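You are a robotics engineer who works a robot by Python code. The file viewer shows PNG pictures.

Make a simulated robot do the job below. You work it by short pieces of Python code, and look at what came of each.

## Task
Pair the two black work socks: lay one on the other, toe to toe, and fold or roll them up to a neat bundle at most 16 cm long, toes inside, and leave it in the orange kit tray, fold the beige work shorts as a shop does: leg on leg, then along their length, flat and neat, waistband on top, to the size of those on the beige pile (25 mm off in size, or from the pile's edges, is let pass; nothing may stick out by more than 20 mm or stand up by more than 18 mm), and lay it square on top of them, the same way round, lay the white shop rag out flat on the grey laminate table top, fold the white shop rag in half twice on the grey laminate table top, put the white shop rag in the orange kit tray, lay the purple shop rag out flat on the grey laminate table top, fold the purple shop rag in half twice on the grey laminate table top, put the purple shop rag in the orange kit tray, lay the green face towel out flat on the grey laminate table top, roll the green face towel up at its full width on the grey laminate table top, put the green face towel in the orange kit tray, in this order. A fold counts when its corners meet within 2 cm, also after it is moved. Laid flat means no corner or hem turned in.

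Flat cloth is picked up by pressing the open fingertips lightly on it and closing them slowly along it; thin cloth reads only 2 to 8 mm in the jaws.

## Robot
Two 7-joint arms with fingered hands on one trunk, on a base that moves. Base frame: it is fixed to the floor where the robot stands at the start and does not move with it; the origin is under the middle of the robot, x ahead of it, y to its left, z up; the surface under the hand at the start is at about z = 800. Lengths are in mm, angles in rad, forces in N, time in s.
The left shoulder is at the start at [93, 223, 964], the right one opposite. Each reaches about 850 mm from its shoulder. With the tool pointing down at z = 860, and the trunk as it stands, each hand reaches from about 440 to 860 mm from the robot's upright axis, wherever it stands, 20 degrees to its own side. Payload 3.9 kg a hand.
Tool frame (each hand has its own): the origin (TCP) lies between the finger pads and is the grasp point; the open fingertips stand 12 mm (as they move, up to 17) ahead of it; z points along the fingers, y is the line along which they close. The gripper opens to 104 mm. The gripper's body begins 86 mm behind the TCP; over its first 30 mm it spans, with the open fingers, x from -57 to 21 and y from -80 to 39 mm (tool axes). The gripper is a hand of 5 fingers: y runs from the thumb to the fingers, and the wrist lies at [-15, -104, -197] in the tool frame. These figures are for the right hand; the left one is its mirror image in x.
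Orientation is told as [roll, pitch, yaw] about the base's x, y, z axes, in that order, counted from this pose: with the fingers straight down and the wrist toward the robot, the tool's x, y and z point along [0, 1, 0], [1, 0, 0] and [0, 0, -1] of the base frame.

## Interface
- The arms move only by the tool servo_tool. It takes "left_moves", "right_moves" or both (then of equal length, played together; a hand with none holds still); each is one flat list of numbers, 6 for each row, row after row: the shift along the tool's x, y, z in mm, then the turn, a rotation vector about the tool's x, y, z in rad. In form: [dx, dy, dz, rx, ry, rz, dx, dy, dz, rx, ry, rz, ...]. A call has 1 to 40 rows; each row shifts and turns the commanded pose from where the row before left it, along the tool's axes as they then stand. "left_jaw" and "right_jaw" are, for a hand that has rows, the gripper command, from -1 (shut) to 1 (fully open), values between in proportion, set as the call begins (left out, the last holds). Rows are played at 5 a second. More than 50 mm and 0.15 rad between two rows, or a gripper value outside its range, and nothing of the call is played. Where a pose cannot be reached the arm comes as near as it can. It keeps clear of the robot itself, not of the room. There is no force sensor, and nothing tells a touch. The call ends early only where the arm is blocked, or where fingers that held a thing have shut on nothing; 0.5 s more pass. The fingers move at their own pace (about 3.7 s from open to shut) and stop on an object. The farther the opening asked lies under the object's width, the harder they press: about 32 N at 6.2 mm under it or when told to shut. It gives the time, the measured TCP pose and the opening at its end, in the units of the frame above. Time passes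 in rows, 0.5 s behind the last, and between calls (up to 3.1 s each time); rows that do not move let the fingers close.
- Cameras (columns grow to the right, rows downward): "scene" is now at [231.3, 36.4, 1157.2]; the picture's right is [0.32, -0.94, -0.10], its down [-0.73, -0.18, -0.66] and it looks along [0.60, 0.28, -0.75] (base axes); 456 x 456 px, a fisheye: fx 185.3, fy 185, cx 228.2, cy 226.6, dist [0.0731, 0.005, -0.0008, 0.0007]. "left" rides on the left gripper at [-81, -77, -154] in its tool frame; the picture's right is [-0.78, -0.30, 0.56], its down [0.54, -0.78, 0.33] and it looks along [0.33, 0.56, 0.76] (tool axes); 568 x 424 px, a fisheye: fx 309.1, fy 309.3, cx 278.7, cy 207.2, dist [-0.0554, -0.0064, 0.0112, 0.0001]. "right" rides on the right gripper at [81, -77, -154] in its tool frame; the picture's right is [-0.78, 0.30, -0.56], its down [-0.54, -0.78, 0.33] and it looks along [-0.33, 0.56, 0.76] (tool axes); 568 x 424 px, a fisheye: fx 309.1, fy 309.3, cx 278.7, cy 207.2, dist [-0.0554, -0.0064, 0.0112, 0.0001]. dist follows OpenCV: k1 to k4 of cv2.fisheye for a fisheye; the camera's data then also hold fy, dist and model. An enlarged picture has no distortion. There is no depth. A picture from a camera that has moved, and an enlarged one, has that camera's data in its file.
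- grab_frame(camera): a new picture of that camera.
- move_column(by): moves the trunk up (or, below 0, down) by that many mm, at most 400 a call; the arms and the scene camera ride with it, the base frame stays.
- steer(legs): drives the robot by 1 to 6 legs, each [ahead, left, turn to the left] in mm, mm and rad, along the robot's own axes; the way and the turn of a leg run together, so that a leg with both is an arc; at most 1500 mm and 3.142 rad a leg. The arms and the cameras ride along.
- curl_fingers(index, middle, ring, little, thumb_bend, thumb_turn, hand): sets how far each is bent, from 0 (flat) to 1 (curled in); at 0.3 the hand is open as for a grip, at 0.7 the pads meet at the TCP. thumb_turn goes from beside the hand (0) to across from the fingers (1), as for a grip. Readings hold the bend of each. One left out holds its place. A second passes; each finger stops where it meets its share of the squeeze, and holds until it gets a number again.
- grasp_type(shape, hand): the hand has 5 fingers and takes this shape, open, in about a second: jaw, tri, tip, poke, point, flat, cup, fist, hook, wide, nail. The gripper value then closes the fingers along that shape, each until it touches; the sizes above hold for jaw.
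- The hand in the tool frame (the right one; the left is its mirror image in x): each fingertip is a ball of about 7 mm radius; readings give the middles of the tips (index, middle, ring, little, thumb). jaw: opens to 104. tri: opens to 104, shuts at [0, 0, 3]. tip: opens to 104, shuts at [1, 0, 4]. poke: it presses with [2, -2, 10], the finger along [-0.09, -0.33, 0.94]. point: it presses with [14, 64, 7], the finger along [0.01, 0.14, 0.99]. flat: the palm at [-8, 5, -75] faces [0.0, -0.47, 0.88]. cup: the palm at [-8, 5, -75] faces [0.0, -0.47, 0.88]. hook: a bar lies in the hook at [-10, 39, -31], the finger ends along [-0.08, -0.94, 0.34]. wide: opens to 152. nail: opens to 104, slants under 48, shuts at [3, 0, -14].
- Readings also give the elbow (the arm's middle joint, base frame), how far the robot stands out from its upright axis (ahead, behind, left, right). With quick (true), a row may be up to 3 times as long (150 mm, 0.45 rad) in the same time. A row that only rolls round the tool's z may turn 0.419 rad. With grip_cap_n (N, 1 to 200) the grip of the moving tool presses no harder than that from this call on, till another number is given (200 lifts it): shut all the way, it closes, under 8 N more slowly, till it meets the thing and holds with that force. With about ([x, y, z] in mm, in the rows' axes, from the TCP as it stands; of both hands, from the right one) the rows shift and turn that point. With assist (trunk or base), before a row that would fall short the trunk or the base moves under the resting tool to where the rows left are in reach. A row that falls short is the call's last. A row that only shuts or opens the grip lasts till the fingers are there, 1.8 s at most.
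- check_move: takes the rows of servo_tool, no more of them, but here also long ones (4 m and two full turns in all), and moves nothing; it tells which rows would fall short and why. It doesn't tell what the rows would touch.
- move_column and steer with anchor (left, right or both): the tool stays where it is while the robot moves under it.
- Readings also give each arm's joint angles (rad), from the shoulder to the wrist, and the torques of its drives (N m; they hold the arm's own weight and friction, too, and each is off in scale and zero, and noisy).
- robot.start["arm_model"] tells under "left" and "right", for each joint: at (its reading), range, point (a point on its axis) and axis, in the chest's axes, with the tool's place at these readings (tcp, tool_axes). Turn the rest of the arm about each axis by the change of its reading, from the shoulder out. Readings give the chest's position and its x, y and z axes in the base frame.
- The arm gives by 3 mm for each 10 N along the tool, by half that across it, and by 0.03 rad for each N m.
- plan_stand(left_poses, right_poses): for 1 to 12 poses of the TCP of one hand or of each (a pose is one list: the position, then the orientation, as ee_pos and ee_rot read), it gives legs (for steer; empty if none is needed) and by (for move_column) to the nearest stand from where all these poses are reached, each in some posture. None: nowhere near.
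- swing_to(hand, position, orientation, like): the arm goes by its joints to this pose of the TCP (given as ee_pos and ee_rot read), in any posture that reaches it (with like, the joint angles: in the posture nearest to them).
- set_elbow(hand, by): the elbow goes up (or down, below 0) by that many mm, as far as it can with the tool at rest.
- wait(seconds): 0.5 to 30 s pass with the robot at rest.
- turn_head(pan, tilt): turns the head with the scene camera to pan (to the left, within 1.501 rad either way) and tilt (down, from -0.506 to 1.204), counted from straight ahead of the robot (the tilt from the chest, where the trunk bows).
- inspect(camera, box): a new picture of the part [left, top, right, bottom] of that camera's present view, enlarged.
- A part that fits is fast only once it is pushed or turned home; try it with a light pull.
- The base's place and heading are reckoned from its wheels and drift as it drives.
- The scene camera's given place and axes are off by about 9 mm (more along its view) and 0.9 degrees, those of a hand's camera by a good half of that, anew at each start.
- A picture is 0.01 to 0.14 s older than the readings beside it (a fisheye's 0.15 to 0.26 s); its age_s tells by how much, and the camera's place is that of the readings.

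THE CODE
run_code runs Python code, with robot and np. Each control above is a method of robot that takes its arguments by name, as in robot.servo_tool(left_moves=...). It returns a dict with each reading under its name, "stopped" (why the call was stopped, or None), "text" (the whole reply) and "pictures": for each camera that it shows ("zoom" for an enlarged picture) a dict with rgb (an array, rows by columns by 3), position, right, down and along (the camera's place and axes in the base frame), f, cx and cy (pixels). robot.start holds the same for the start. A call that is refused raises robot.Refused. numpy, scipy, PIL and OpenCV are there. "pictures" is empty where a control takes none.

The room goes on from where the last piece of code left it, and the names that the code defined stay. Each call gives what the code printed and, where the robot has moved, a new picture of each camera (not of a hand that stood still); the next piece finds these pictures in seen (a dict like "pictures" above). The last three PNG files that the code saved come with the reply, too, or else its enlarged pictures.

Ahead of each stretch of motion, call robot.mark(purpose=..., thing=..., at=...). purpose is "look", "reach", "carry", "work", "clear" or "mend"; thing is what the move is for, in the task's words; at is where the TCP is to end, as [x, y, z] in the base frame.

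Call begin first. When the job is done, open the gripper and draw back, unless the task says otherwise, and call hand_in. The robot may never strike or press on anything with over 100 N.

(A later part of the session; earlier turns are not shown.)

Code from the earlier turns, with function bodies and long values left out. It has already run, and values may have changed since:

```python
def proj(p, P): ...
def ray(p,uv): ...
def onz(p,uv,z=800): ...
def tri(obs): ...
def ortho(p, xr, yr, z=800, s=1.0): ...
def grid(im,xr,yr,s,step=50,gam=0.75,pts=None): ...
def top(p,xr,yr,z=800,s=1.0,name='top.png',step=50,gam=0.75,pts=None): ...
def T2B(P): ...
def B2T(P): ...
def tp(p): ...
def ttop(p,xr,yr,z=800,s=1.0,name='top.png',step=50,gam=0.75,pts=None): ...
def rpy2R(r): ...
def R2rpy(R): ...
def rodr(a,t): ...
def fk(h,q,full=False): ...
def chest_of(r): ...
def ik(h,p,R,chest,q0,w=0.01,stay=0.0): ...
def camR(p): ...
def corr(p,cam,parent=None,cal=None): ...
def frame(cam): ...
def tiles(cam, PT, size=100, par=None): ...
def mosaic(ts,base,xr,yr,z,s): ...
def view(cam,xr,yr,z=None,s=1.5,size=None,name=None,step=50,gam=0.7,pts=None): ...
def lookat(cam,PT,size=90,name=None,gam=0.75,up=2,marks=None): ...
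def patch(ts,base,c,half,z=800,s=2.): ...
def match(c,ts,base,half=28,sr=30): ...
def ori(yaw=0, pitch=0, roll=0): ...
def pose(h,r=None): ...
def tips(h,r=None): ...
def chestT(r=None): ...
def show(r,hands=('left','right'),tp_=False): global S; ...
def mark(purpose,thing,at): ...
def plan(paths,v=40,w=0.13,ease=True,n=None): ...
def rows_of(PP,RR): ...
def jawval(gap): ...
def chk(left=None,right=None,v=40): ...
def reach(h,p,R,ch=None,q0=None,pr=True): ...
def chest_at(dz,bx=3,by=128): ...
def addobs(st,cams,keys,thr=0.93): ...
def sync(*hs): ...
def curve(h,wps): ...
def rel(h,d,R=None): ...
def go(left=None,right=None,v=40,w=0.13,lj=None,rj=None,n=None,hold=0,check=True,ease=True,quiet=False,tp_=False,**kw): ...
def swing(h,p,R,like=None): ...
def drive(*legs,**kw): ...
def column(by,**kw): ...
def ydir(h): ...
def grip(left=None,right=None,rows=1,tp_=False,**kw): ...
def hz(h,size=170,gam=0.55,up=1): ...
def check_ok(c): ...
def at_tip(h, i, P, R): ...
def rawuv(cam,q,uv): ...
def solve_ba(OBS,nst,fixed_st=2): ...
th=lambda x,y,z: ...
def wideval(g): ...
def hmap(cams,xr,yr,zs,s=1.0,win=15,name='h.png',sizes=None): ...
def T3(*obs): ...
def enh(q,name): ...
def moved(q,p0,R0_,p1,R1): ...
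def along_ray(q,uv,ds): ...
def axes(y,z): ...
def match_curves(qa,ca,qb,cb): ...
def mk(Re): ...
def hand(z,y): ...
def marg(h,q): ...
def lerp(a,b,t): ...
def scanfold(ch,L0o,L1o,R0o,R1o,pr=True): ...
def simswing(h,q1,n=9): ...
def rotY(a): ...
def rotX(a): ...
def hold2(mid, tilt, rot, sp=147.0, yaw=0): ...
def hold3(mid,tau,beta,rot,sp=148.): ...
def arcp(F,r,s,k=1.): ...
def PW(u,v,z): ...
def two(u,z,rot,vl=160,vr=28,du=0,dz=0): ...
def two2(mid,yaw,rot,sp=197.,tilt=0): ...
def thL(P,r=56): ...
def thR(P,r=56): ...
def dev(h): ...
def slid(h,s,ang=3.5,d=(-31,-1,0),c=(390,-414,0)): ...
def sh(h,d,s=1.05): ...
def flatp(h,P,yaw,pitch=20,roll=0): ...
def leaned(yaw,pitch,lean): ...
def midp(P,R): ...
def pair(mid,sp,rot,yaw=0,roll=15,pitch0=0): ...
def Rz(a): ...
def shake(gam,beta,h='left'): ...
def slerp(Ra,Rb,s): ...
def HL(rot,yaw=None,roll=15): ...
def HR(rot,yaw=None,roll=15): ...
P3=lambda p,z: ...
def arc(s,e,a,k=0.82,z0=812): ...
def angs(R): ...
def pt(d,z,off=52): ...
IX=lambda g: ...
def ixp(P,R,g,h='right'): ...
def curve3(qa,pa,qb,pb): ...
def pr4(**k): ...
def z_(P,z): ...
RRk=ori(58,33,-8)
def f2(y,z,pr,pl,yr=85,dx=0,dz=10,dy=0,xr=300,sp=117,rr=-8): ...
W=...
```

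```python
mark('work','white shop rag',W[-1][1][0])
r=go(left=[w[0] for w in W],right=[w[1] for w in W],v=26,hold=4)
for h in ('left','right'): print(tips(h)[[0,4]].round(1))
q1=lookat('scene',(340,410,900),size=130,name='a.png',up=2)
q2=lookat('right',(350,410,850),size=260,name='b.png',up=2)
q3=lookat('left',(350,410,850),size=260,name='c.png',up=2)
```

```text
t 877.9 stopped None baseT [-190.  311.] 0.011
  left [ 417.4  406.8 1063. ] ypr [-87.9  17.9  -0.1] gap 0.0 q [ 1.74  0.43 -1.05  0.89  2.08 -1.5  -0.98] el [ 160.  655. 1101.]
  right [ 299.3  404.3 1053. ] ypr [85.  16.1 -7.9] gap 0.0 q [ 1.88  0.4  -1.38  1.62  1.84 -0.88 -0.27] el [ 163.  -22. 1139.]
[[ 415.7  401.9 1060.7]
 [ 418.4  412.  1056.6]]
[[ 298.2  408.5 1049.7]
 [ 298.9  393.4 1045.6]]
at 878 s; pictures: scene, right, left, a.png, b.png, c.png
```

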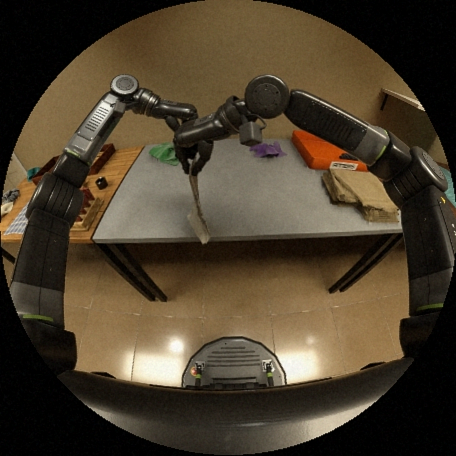

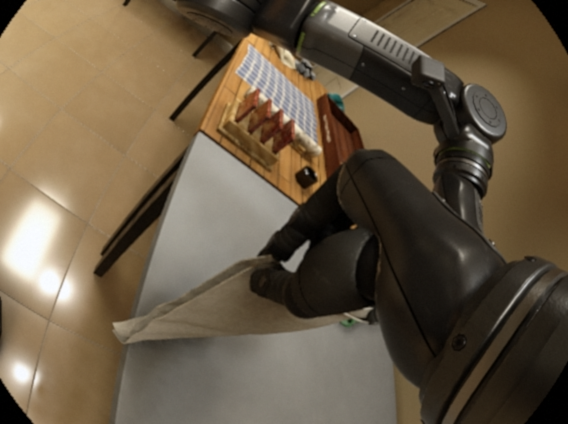

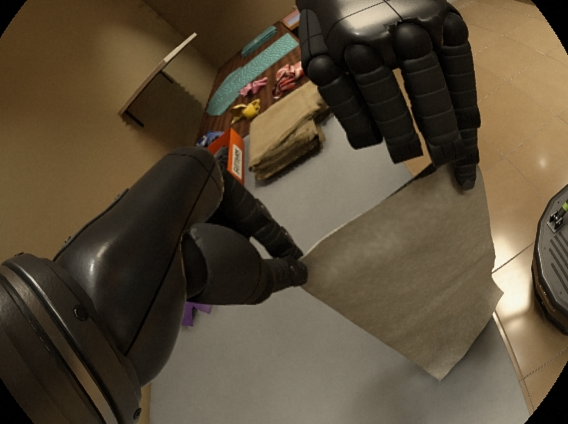

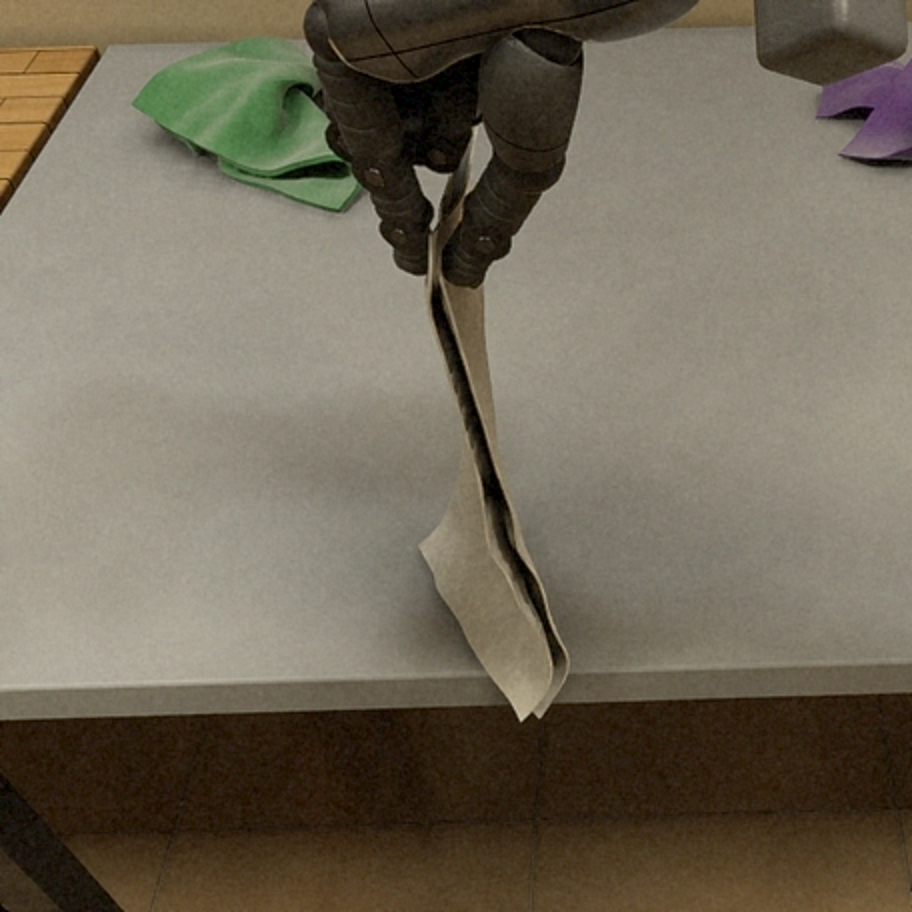

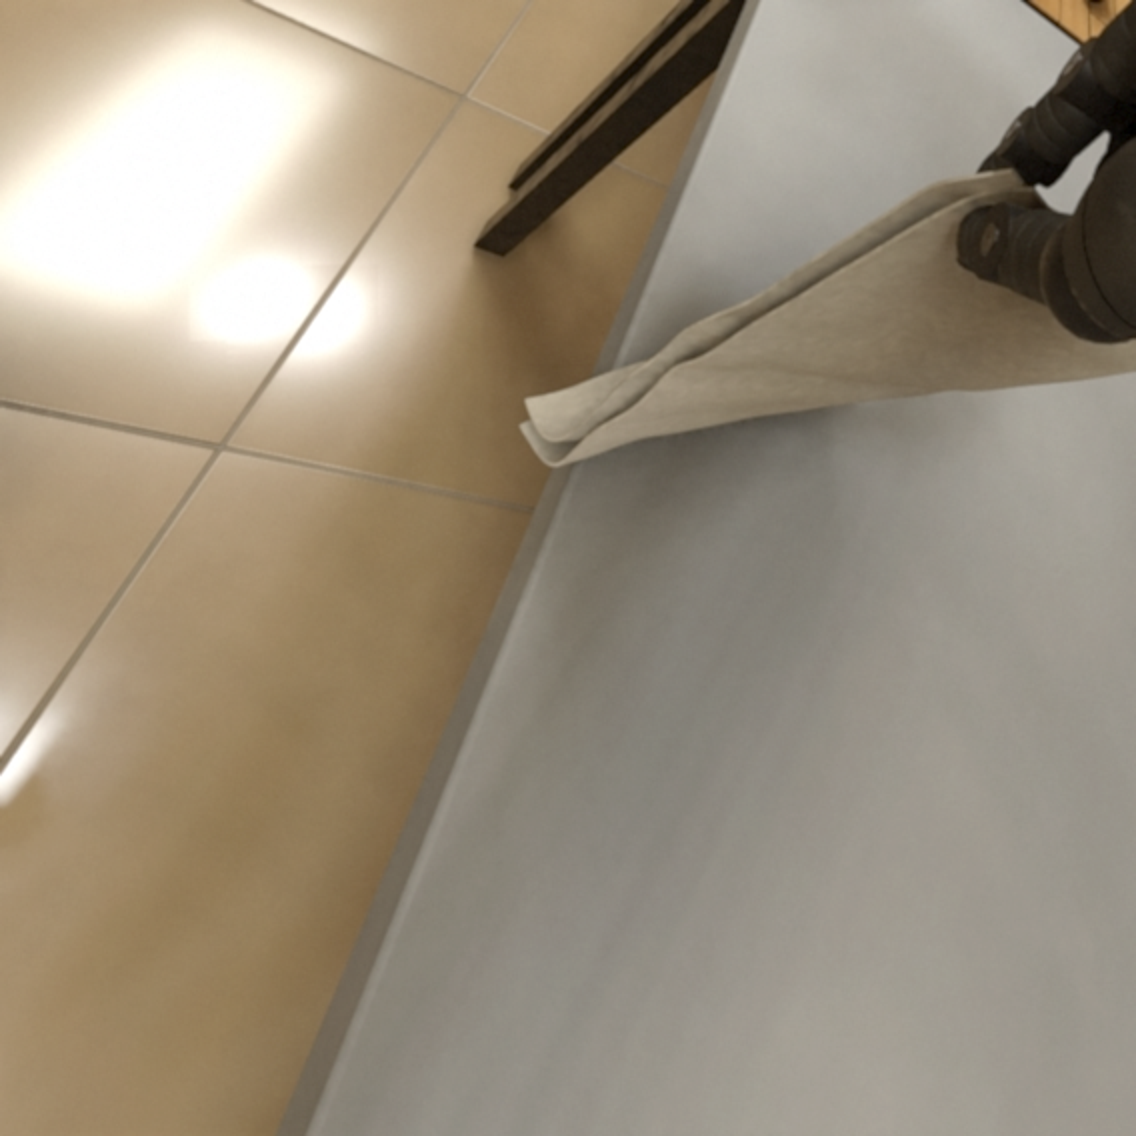

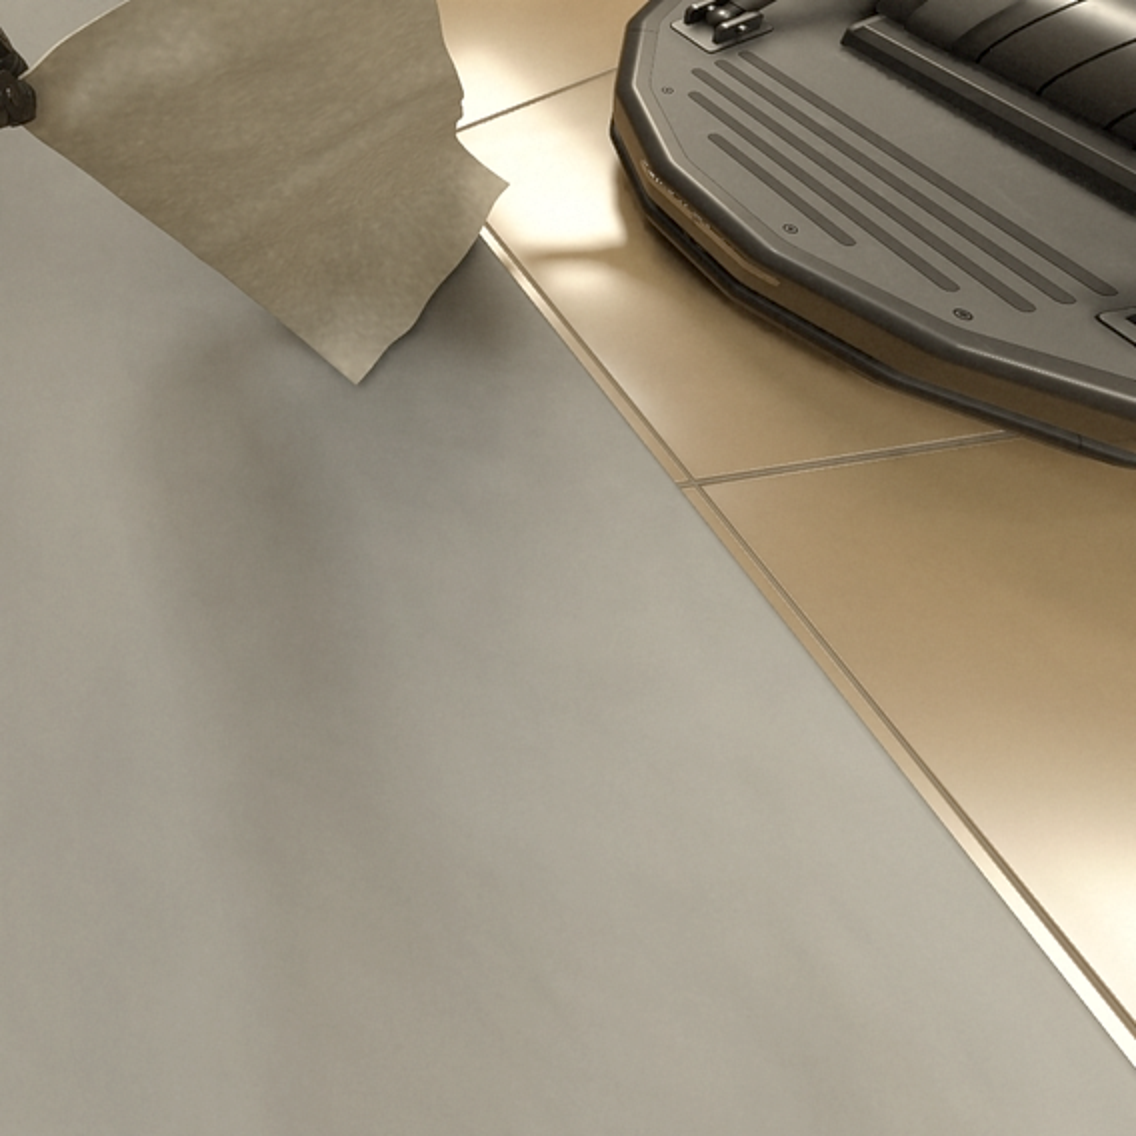

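```python
print('D',T3((q1,(521,721)),(q2,(527,400)),(q3,(508,184))))
print('A',T3((q1,(539,718)),(q2,(520,425))))
print('F',T3((q1,(419,545)),(q3,(357,384))))
```

```text
[277.4 403.6 795. ] [0.7 0.5 1.1]
D [277.39 403.65 794.99]
[279.2 394.1 795.5] [0.1 0.1]
A [279.24 394.09 795.5 ]
[394.  470.2 800.8] [1. 1.]
F [393.95 470.18 800.8 ]
at 878 s; pictures: none, as the robot has not moved
```

```python
W=[f2(408,1070,16,18,dx=12,dz=6)]
mark('work','white shop rag',W[-1][1][0])
r=go(left=[w[0] for w in W],right=[w[1] for w in W],n=4,hold=4,quiet=True)
for h in ('left','right'): print(tips(h)[[0,4]].round(1))
q1=lookat('scene',(340,410,850),size=100,name='a.png',up=2)
q2=lookat('right',(350,410,820),size=200,name='b.png',up=2)
q3=lookat('left',(350,410,820),size=200,name='c.png',up=2)
```

```text
[[ 427.2  404.1 1076.7]
 [ 430.   414.3 1072.6]]
[[ 310.   411.5 1069. ]
 [ 310.7  396.5 1064.9]]
at 881 s; pictures: scene, right, left, a.png, b.png, c.png
```

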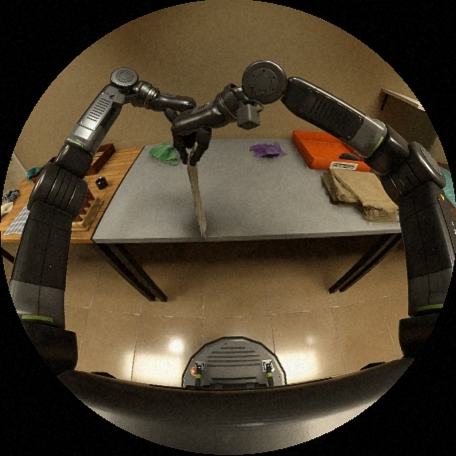

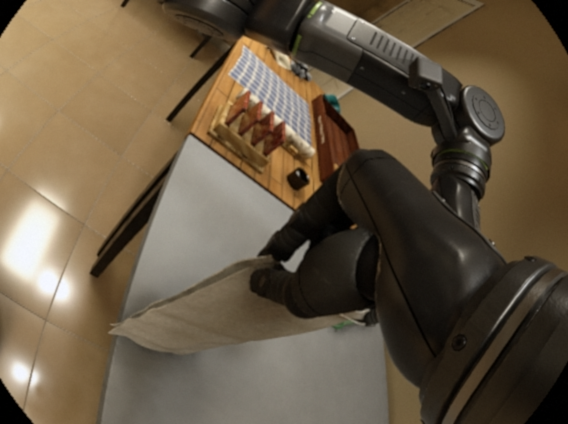

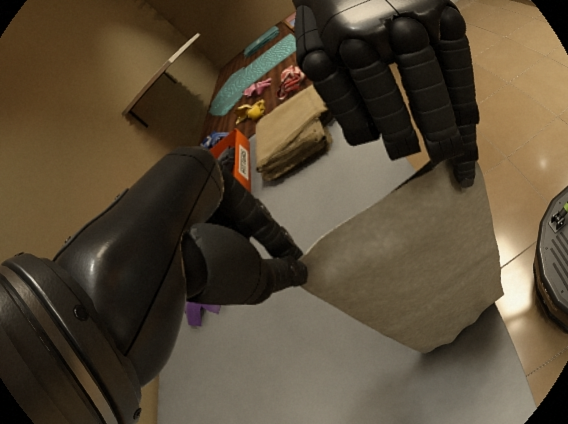

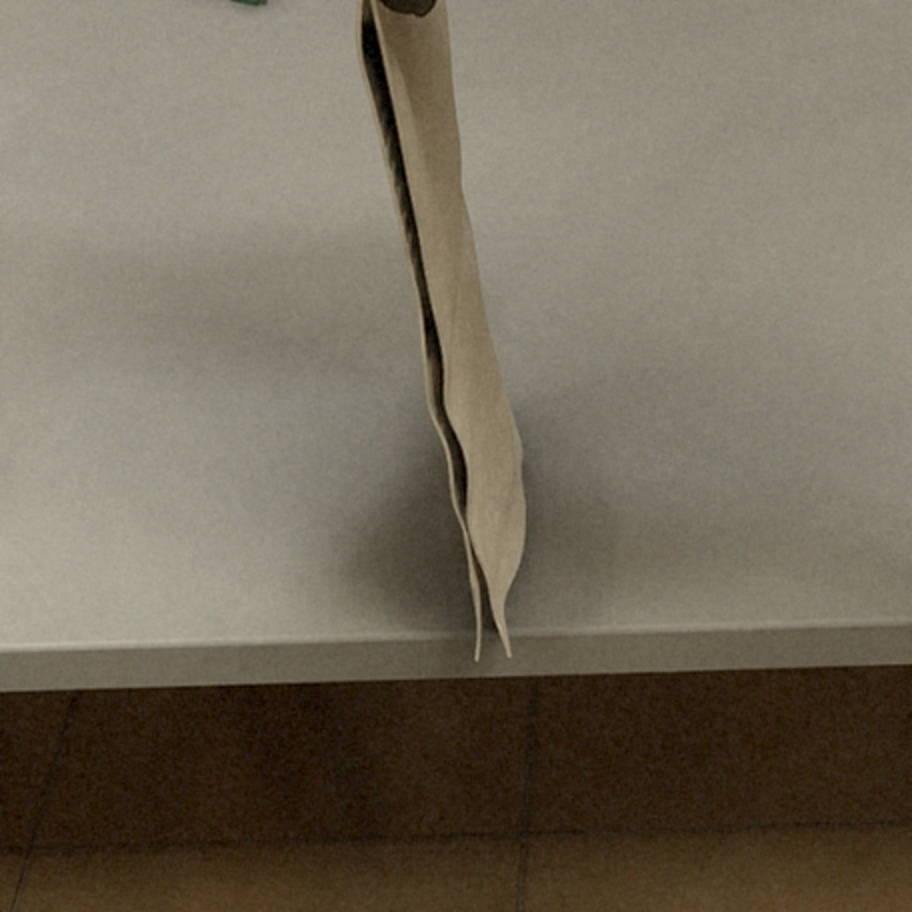

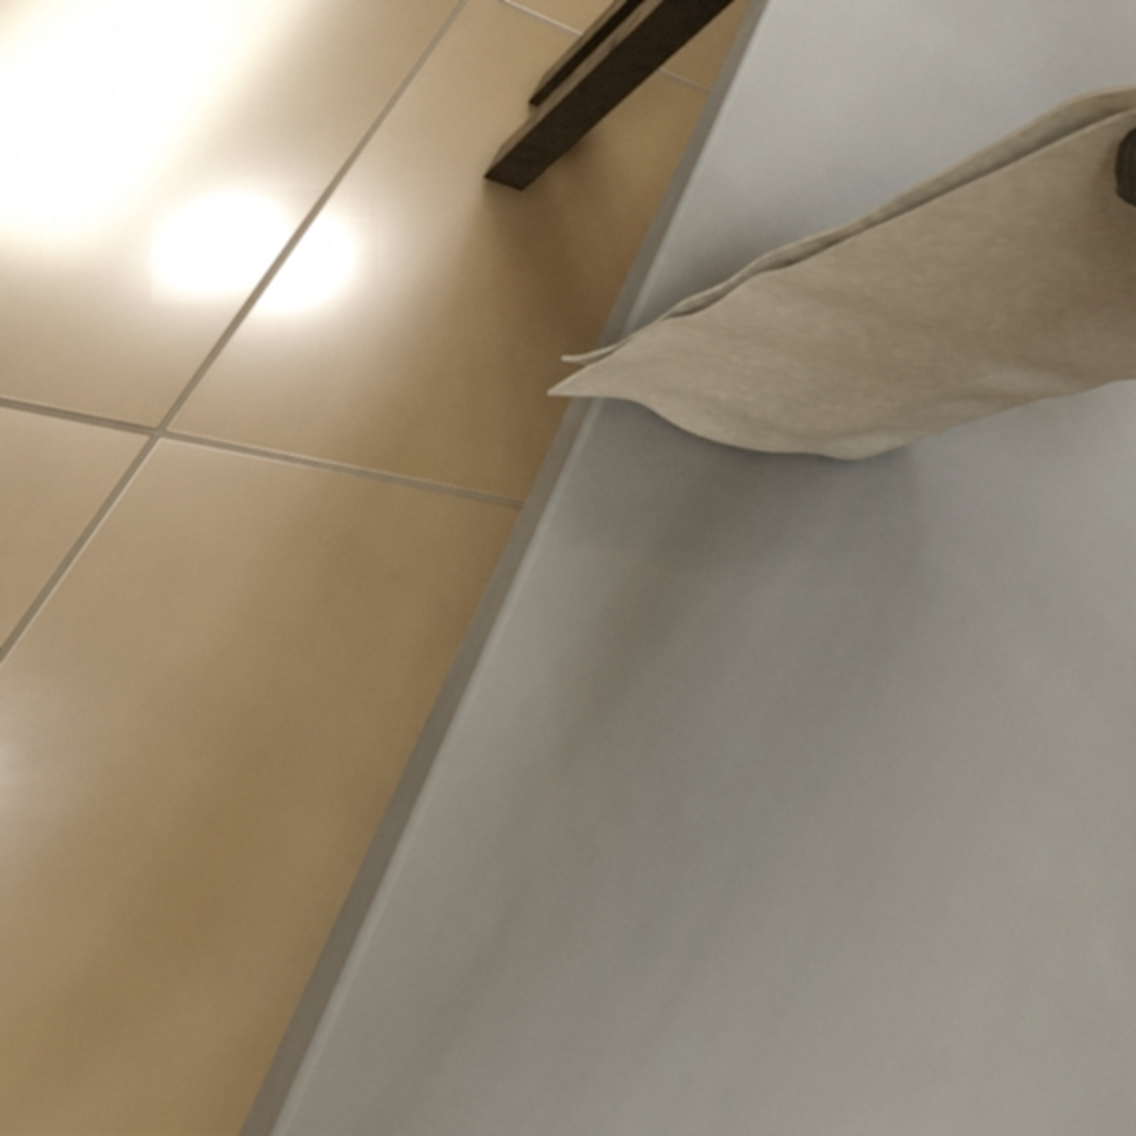

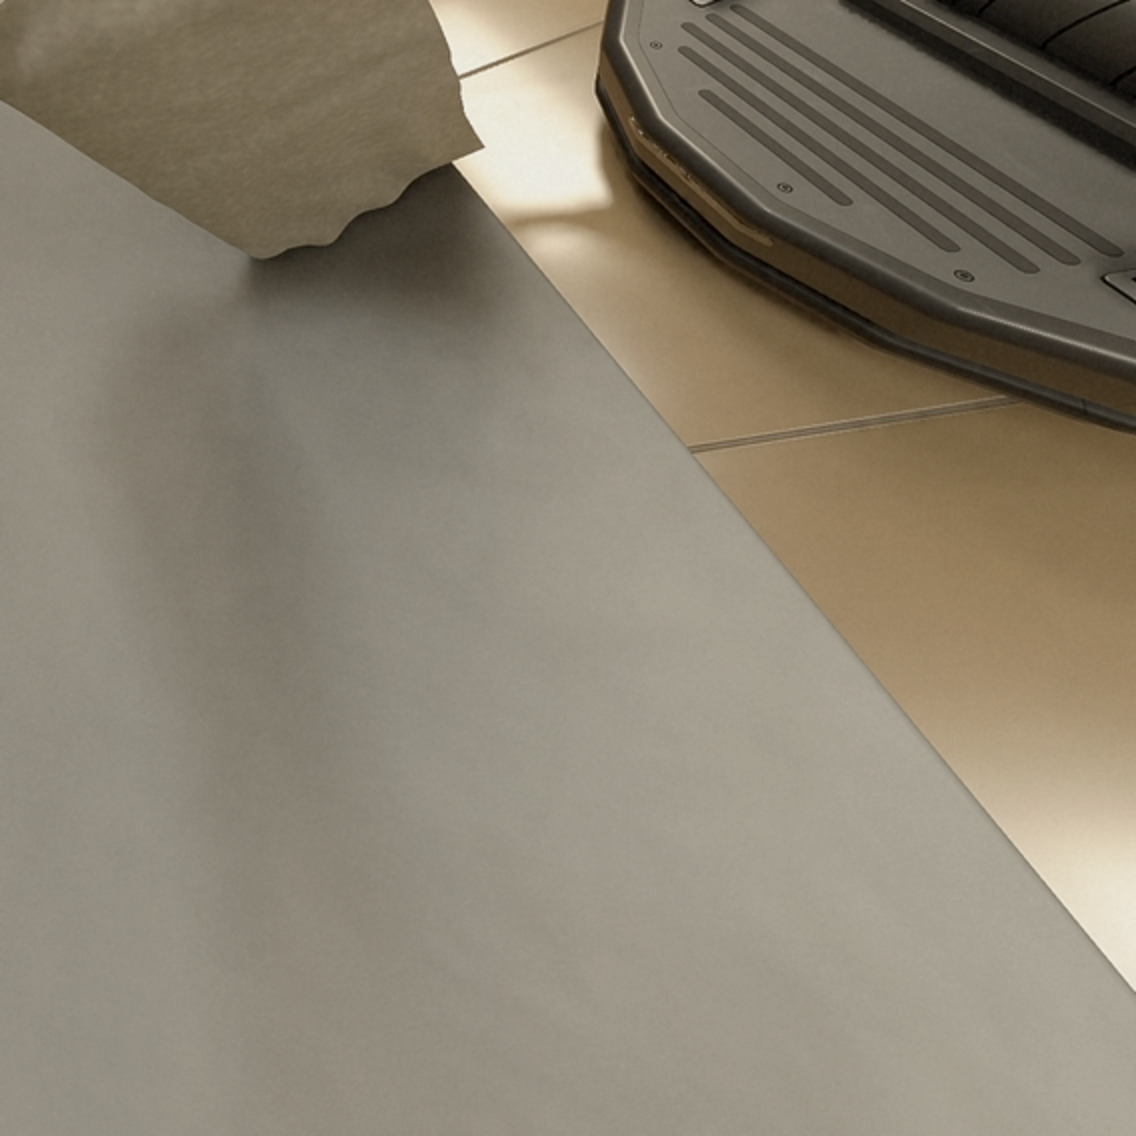

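```python
print('D',T3((q1,(477,660)),(q2,(562,357)),(q3,(484,147))))
print('A',T3((q1,(510,657)),(q2,(548,393))))
print('F',T3((q2,(855,459)),(q3,(258,260))))
```

```text
[287.  410.2 808.5] [2.1 0.3 2.1]
D [286.96 410.18 808.46]
[288.1 400.  806.8] [0.4 0.4]
A [288.08 399.97 806.83]
[422.4 416.1 762.1] [1.9 1.9]
F [422.36 416.11 762.05]
at 881 s; pictures: none, as the robot has not moved
```

```python
W=[f2(385,1050,15,18,dx=10,dz=2),f2(347,1018,13,17,dx=6,dz=3),f2(303,970,10,15,dx=3,dz=6),f2(268,922,5,12,dx=2,dz=8,dy=-3)]
mark('work','white shop rag',W[-1][1][0])
r=go(left=[w[0] for w in W],right=[w[1] for w in W],v=24,hold=3)
for h in ('left','right'): print(tips(h)[[0,4]].round(1))
q1=lookat('scene',(340,360,830),size=100,name='a.png',up=2)
q3=lookat('left',(350,380,810),size=300,name='c.png',up=2)
v=view('left',(260,480),(220,520),z=802,s=3,name='b.png',step=20)
```

```text
t 884.8 stopped None baseT [-190.  311.] 0.011
  left [419.5 266.3 932.7] ypr [-88.   12.    0.2] gap 0.0 q [ 1.6   0.2  -1.22  0.92  1.94 -1.21 -0.93] el [ 180.  579. 1053.]
  right [301.8 268.3 925. ] ypr [85.   5.1 -8. ] gap 0.0 q [ 1.73  0.71 -1.5   1.8   1.79 -0.92 -0.48] el [ 122. -110. 1089.]
[[417.7 261.6 929.9]
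 [420.5 272.1 926.9]]
[[300.5 271.8 920.9]
 [301.2 256.2 919.8]]
at 885 s; pictures: scene, right, left, a.png, c.png, b.png
```

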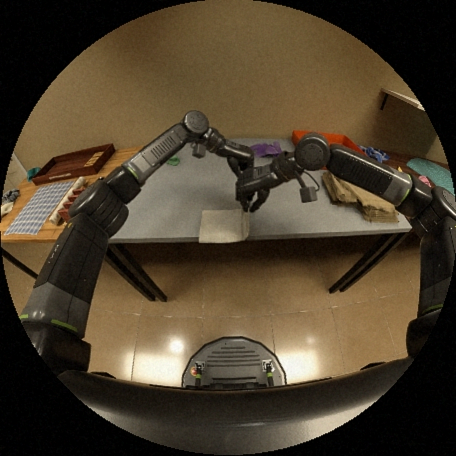

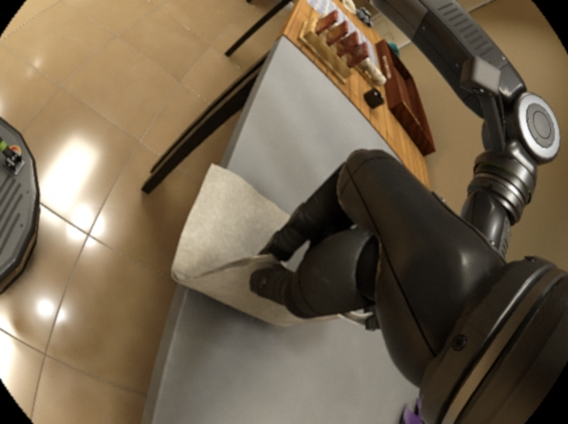

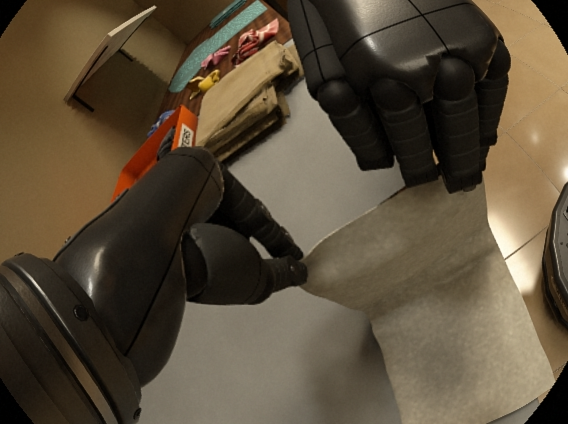

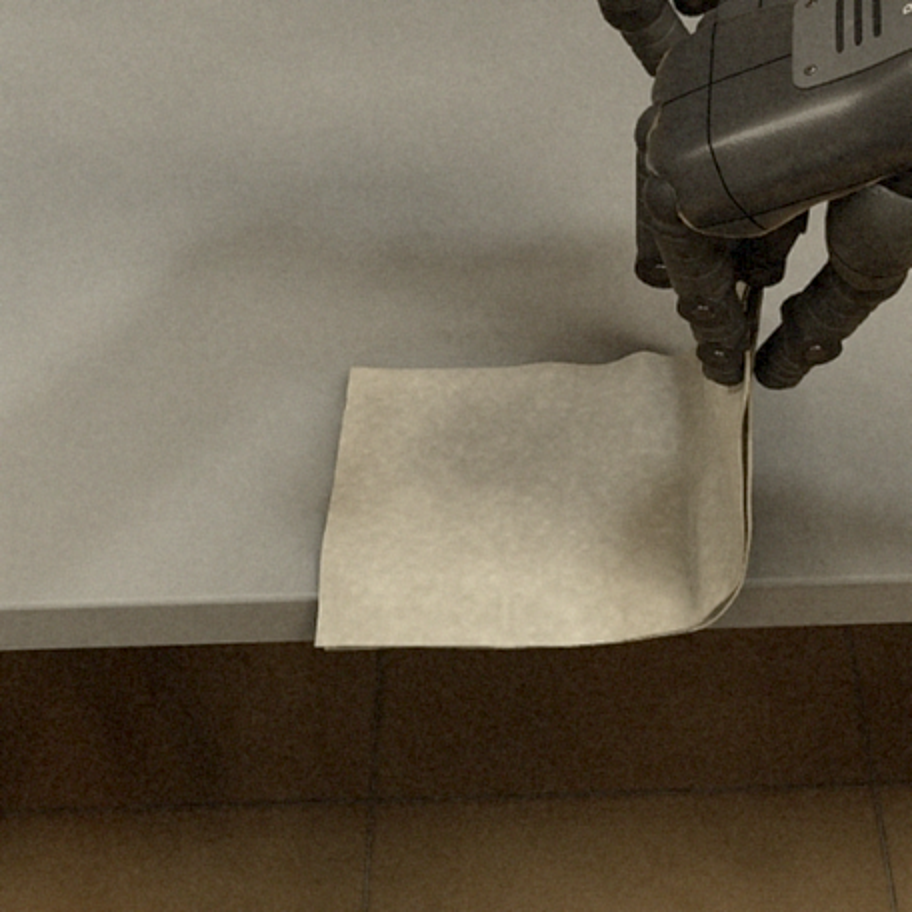

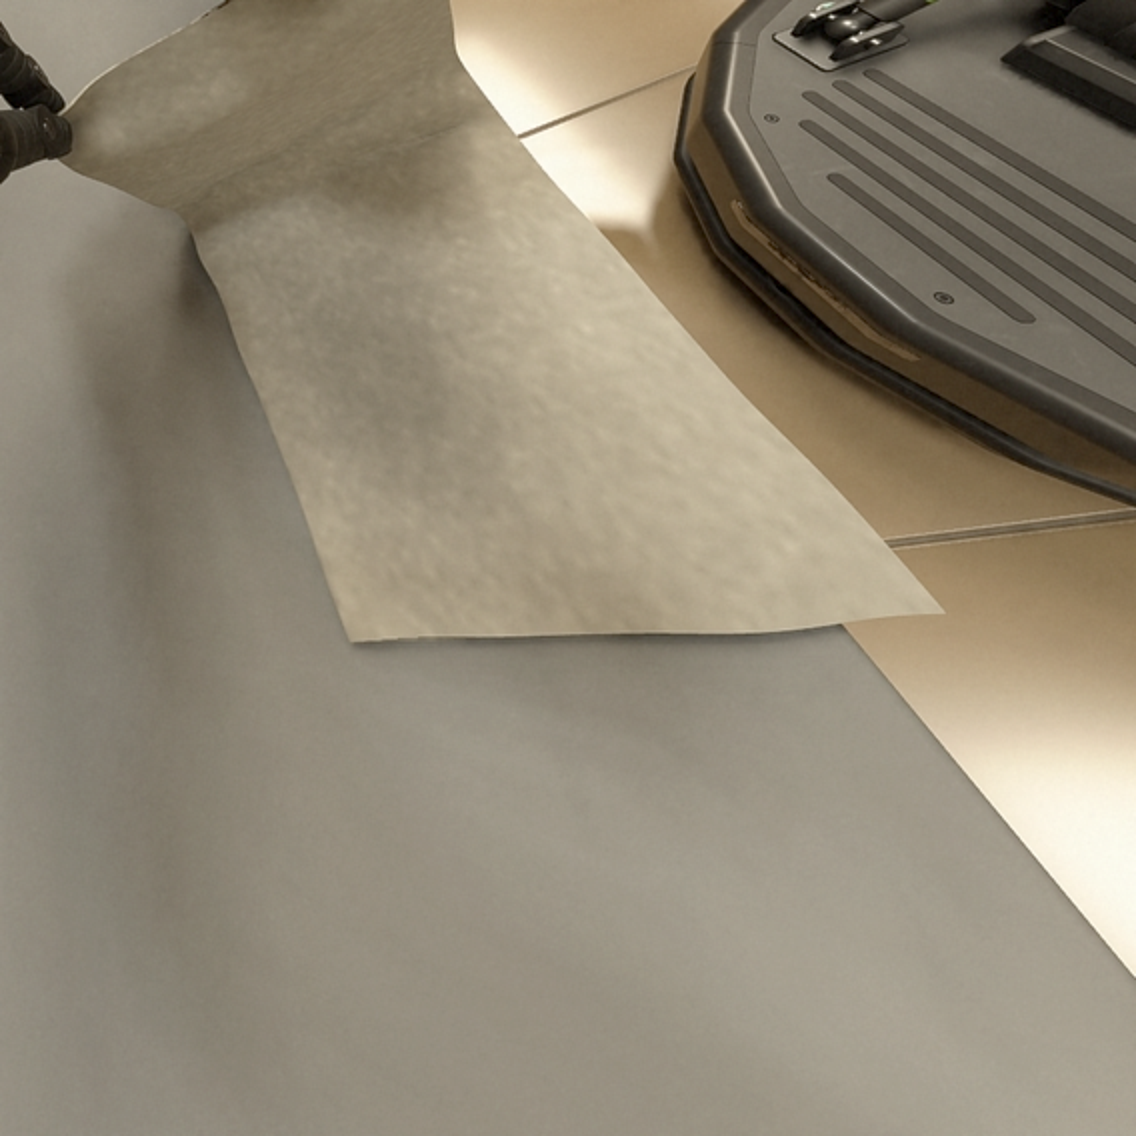

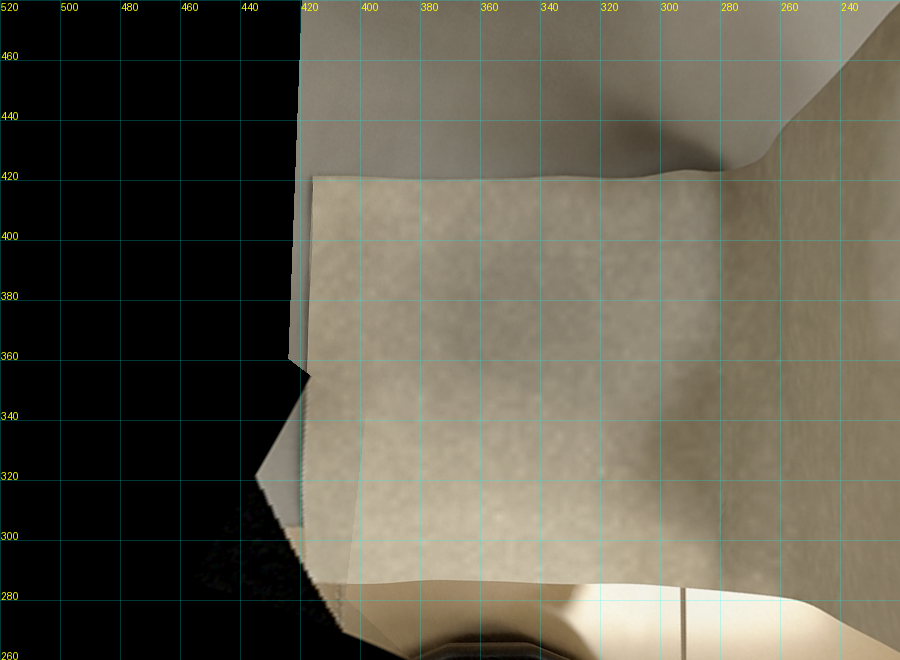

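```python
print('D',T3((q1,(315,644)),(q3,(945,613))),'F',T3((q1,(351,367)),(q3,(352,642))))
def g2(y,z,pr,pl,yr,dy,dz,xr=295,xl=413): return midp([xl,y+dy,z+dz],ori(-90,pl,0)), midp([xr,y,z],ori(yr,pr,-8))
W=[g2(274,908,2,14,86,0,9,299,416),g2(305,895,-5,18,88,6,8,296,414),g2(338,872,-12,23,90,10,7),g2(366,843,-18,26,92,13,6),g2(380,824,-21,28,93,14,6),g2(384,815,-22,28,93,14,6)]
mark('work','white shop rag',W[-1][1][0])
r=go(left=[w[0] for w in W],right=[w[1] for w in W],v=18,hold=3)
for h in ('left','right'): print(tips(h)[[0,4]].round(1))
q1=lookat('scene',(310,350,810),size=60,name='a.png',up=2)
q2=lookat('right',(300,350,805),size=260,name='b.png',up=2)
q3=lookat('left',(350,390,810),size=260,name='c.png',up=2)
```

```text
[285.3 417.4 797.1] [1.6 1.6]
[420.2 414.2 803.2] [1.3 1.3]
D [285.34 417.44 797.07] F [420.19 414.2  803.18]
t 888.3 stopped None baseT [-190.  311.] 0.011
  left [413.2 400.4 824. ] ypr [-89.9  27.8  -0.1] gap 0.0 q [ 1.25  0.45 -1.01  0.89  2.15 -1.29 -1.42] el [132. 662. 960.]
  right [294.9 386.2 817.4] ypr [ 93.1 -21.9  -8.3] gap 0.0 q [ 1.73  0.1  -1.73  1.42  1.59 -1.13 -0.36] el [ 187.   77. 1086.]
[[411.3 395.3 822.5]
 [414.4 404.4 816.8]]
[[293.3 387.3 812.2]
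 [297.8 373.5 818. ]]
at 888 s; pictures: scene, right, left, a.png, b.png, c.png
```

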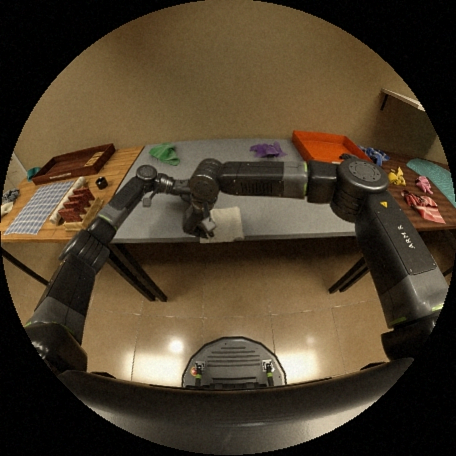

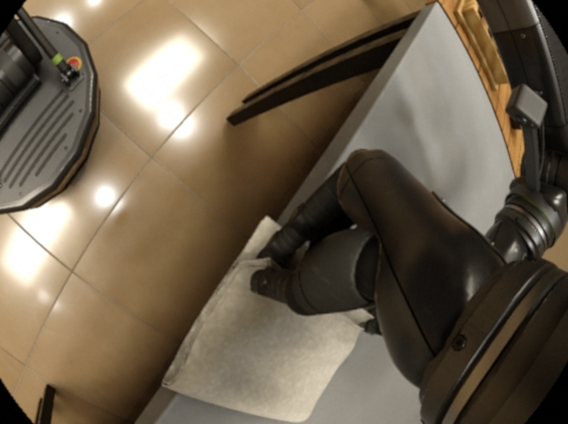

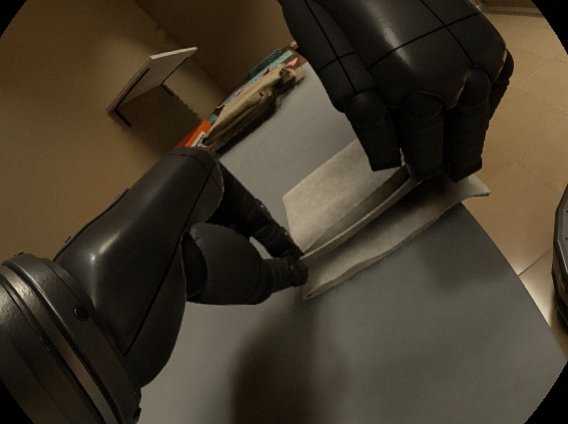

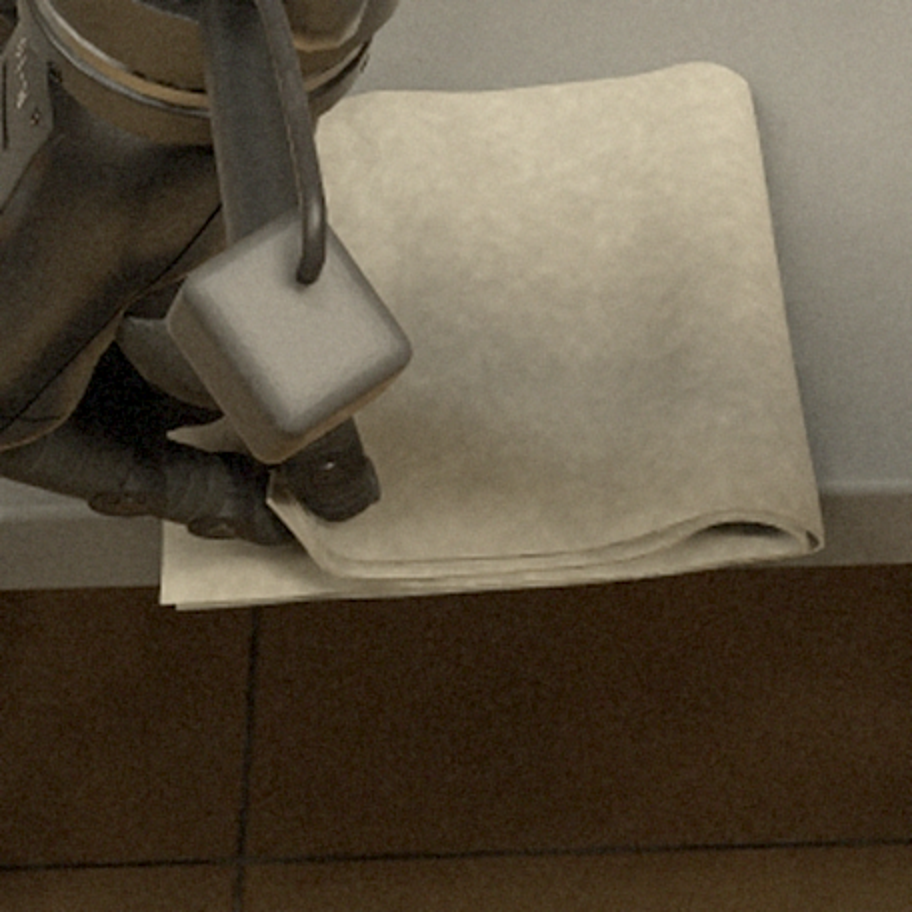

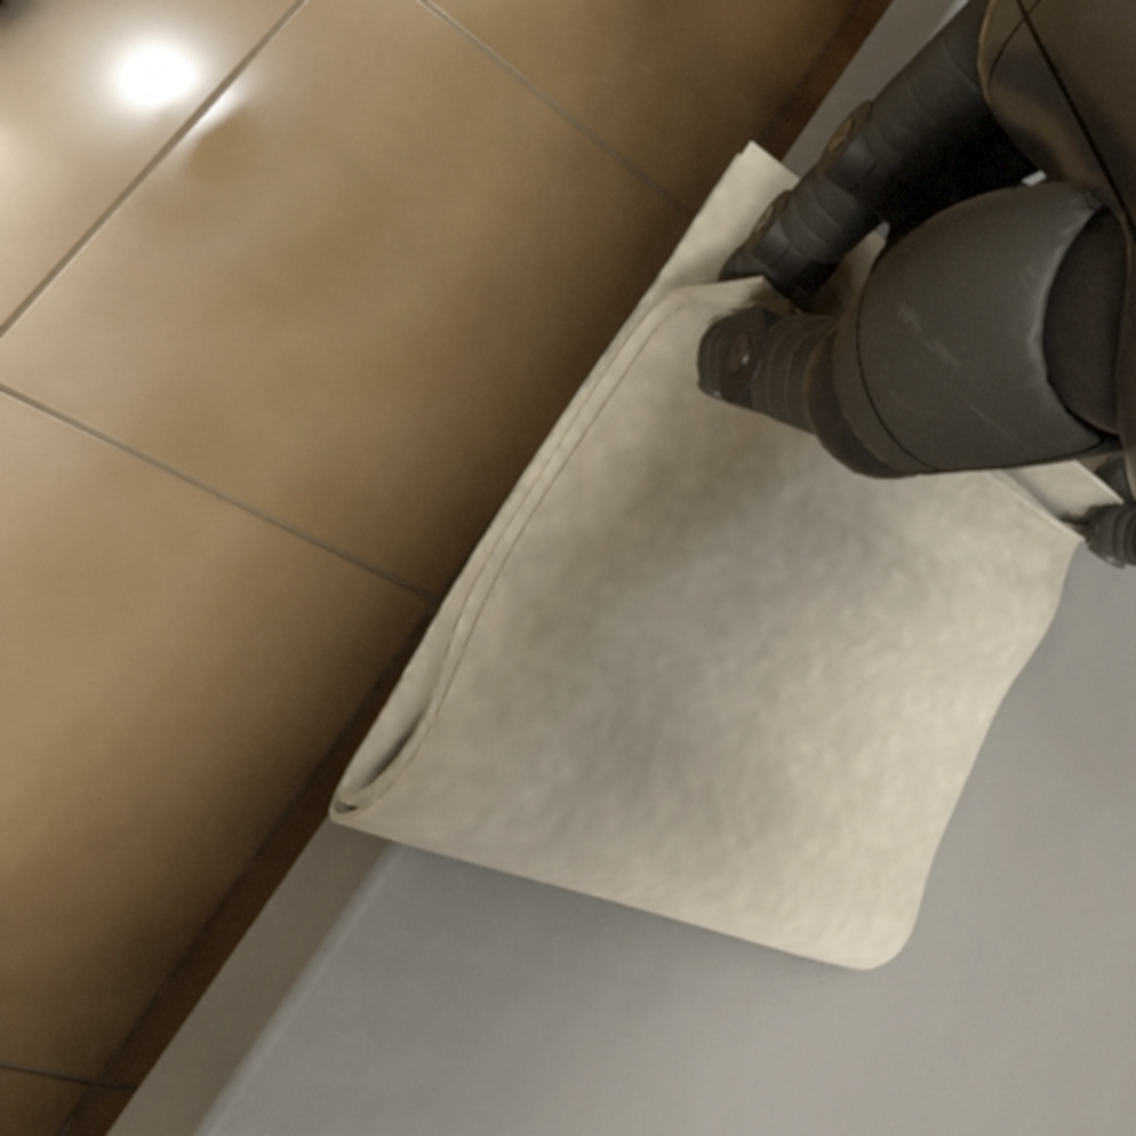

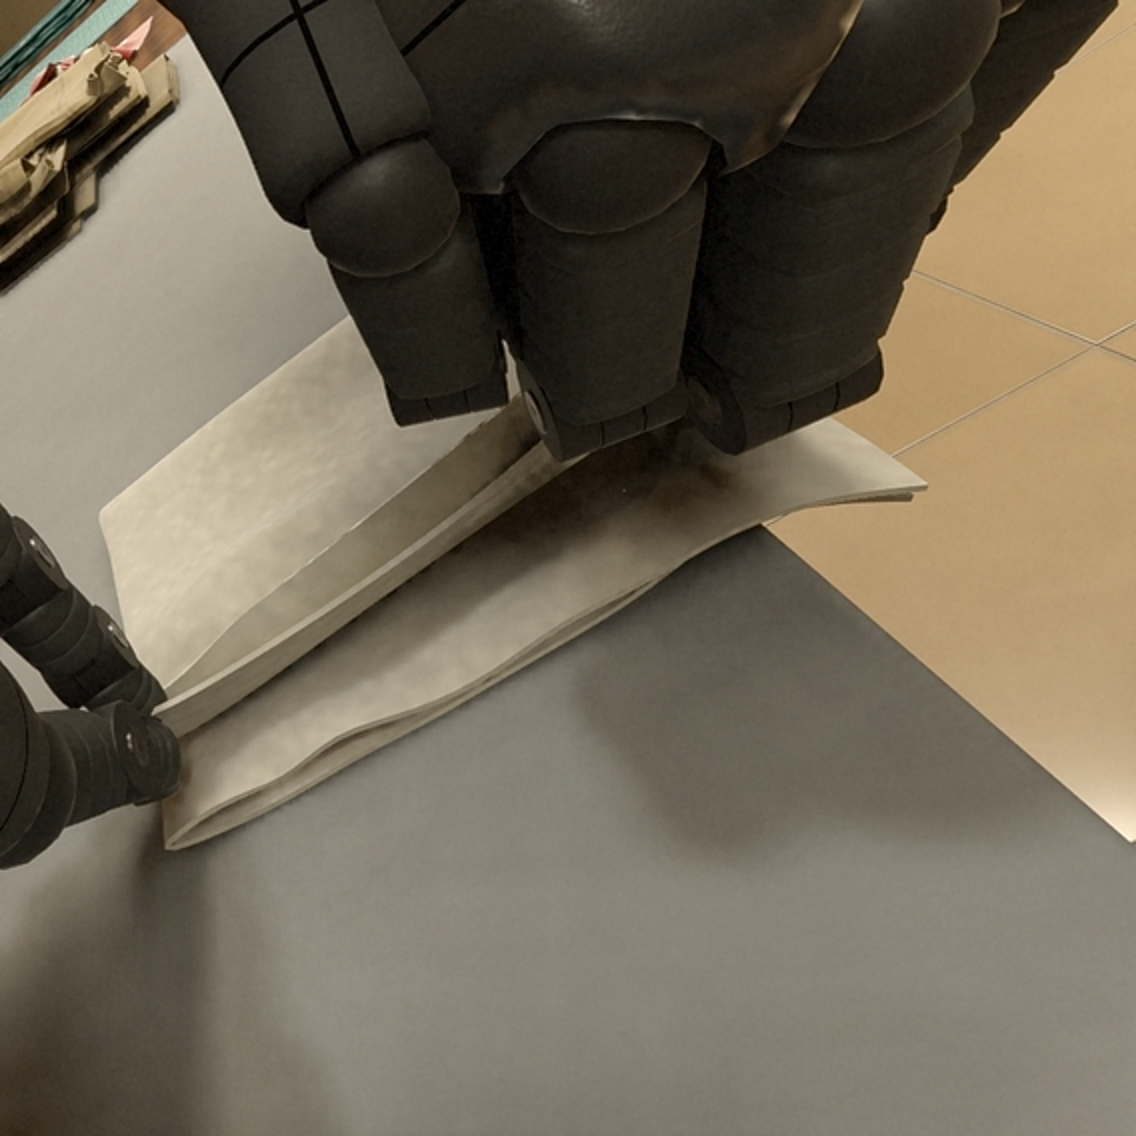

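```python
print(pose('left')[0], pose('right')[0]); print(tips('right')); print(tips('left'))
import inspect as _i
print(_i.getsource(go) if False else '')
view('scene',(250,470),(230,470),z=805,s=3,name='a.png',step=20)
q=lookat('right',(290,410,803),size=160,name='b.png')
q2=lookat('left',(420,410,803),size=160,name='c.png')
```

```text
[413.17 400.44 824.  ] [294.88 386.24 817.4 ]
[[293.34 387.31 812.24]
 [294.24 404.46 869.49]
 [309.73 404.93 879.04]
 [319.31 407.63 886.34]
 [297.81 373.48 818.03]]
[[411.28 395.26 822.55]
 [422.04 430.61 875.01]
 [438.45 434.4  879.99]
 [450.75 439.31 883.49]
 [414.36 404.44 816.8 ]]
at 888 s; pictures: a.png, b.png, c.png
```

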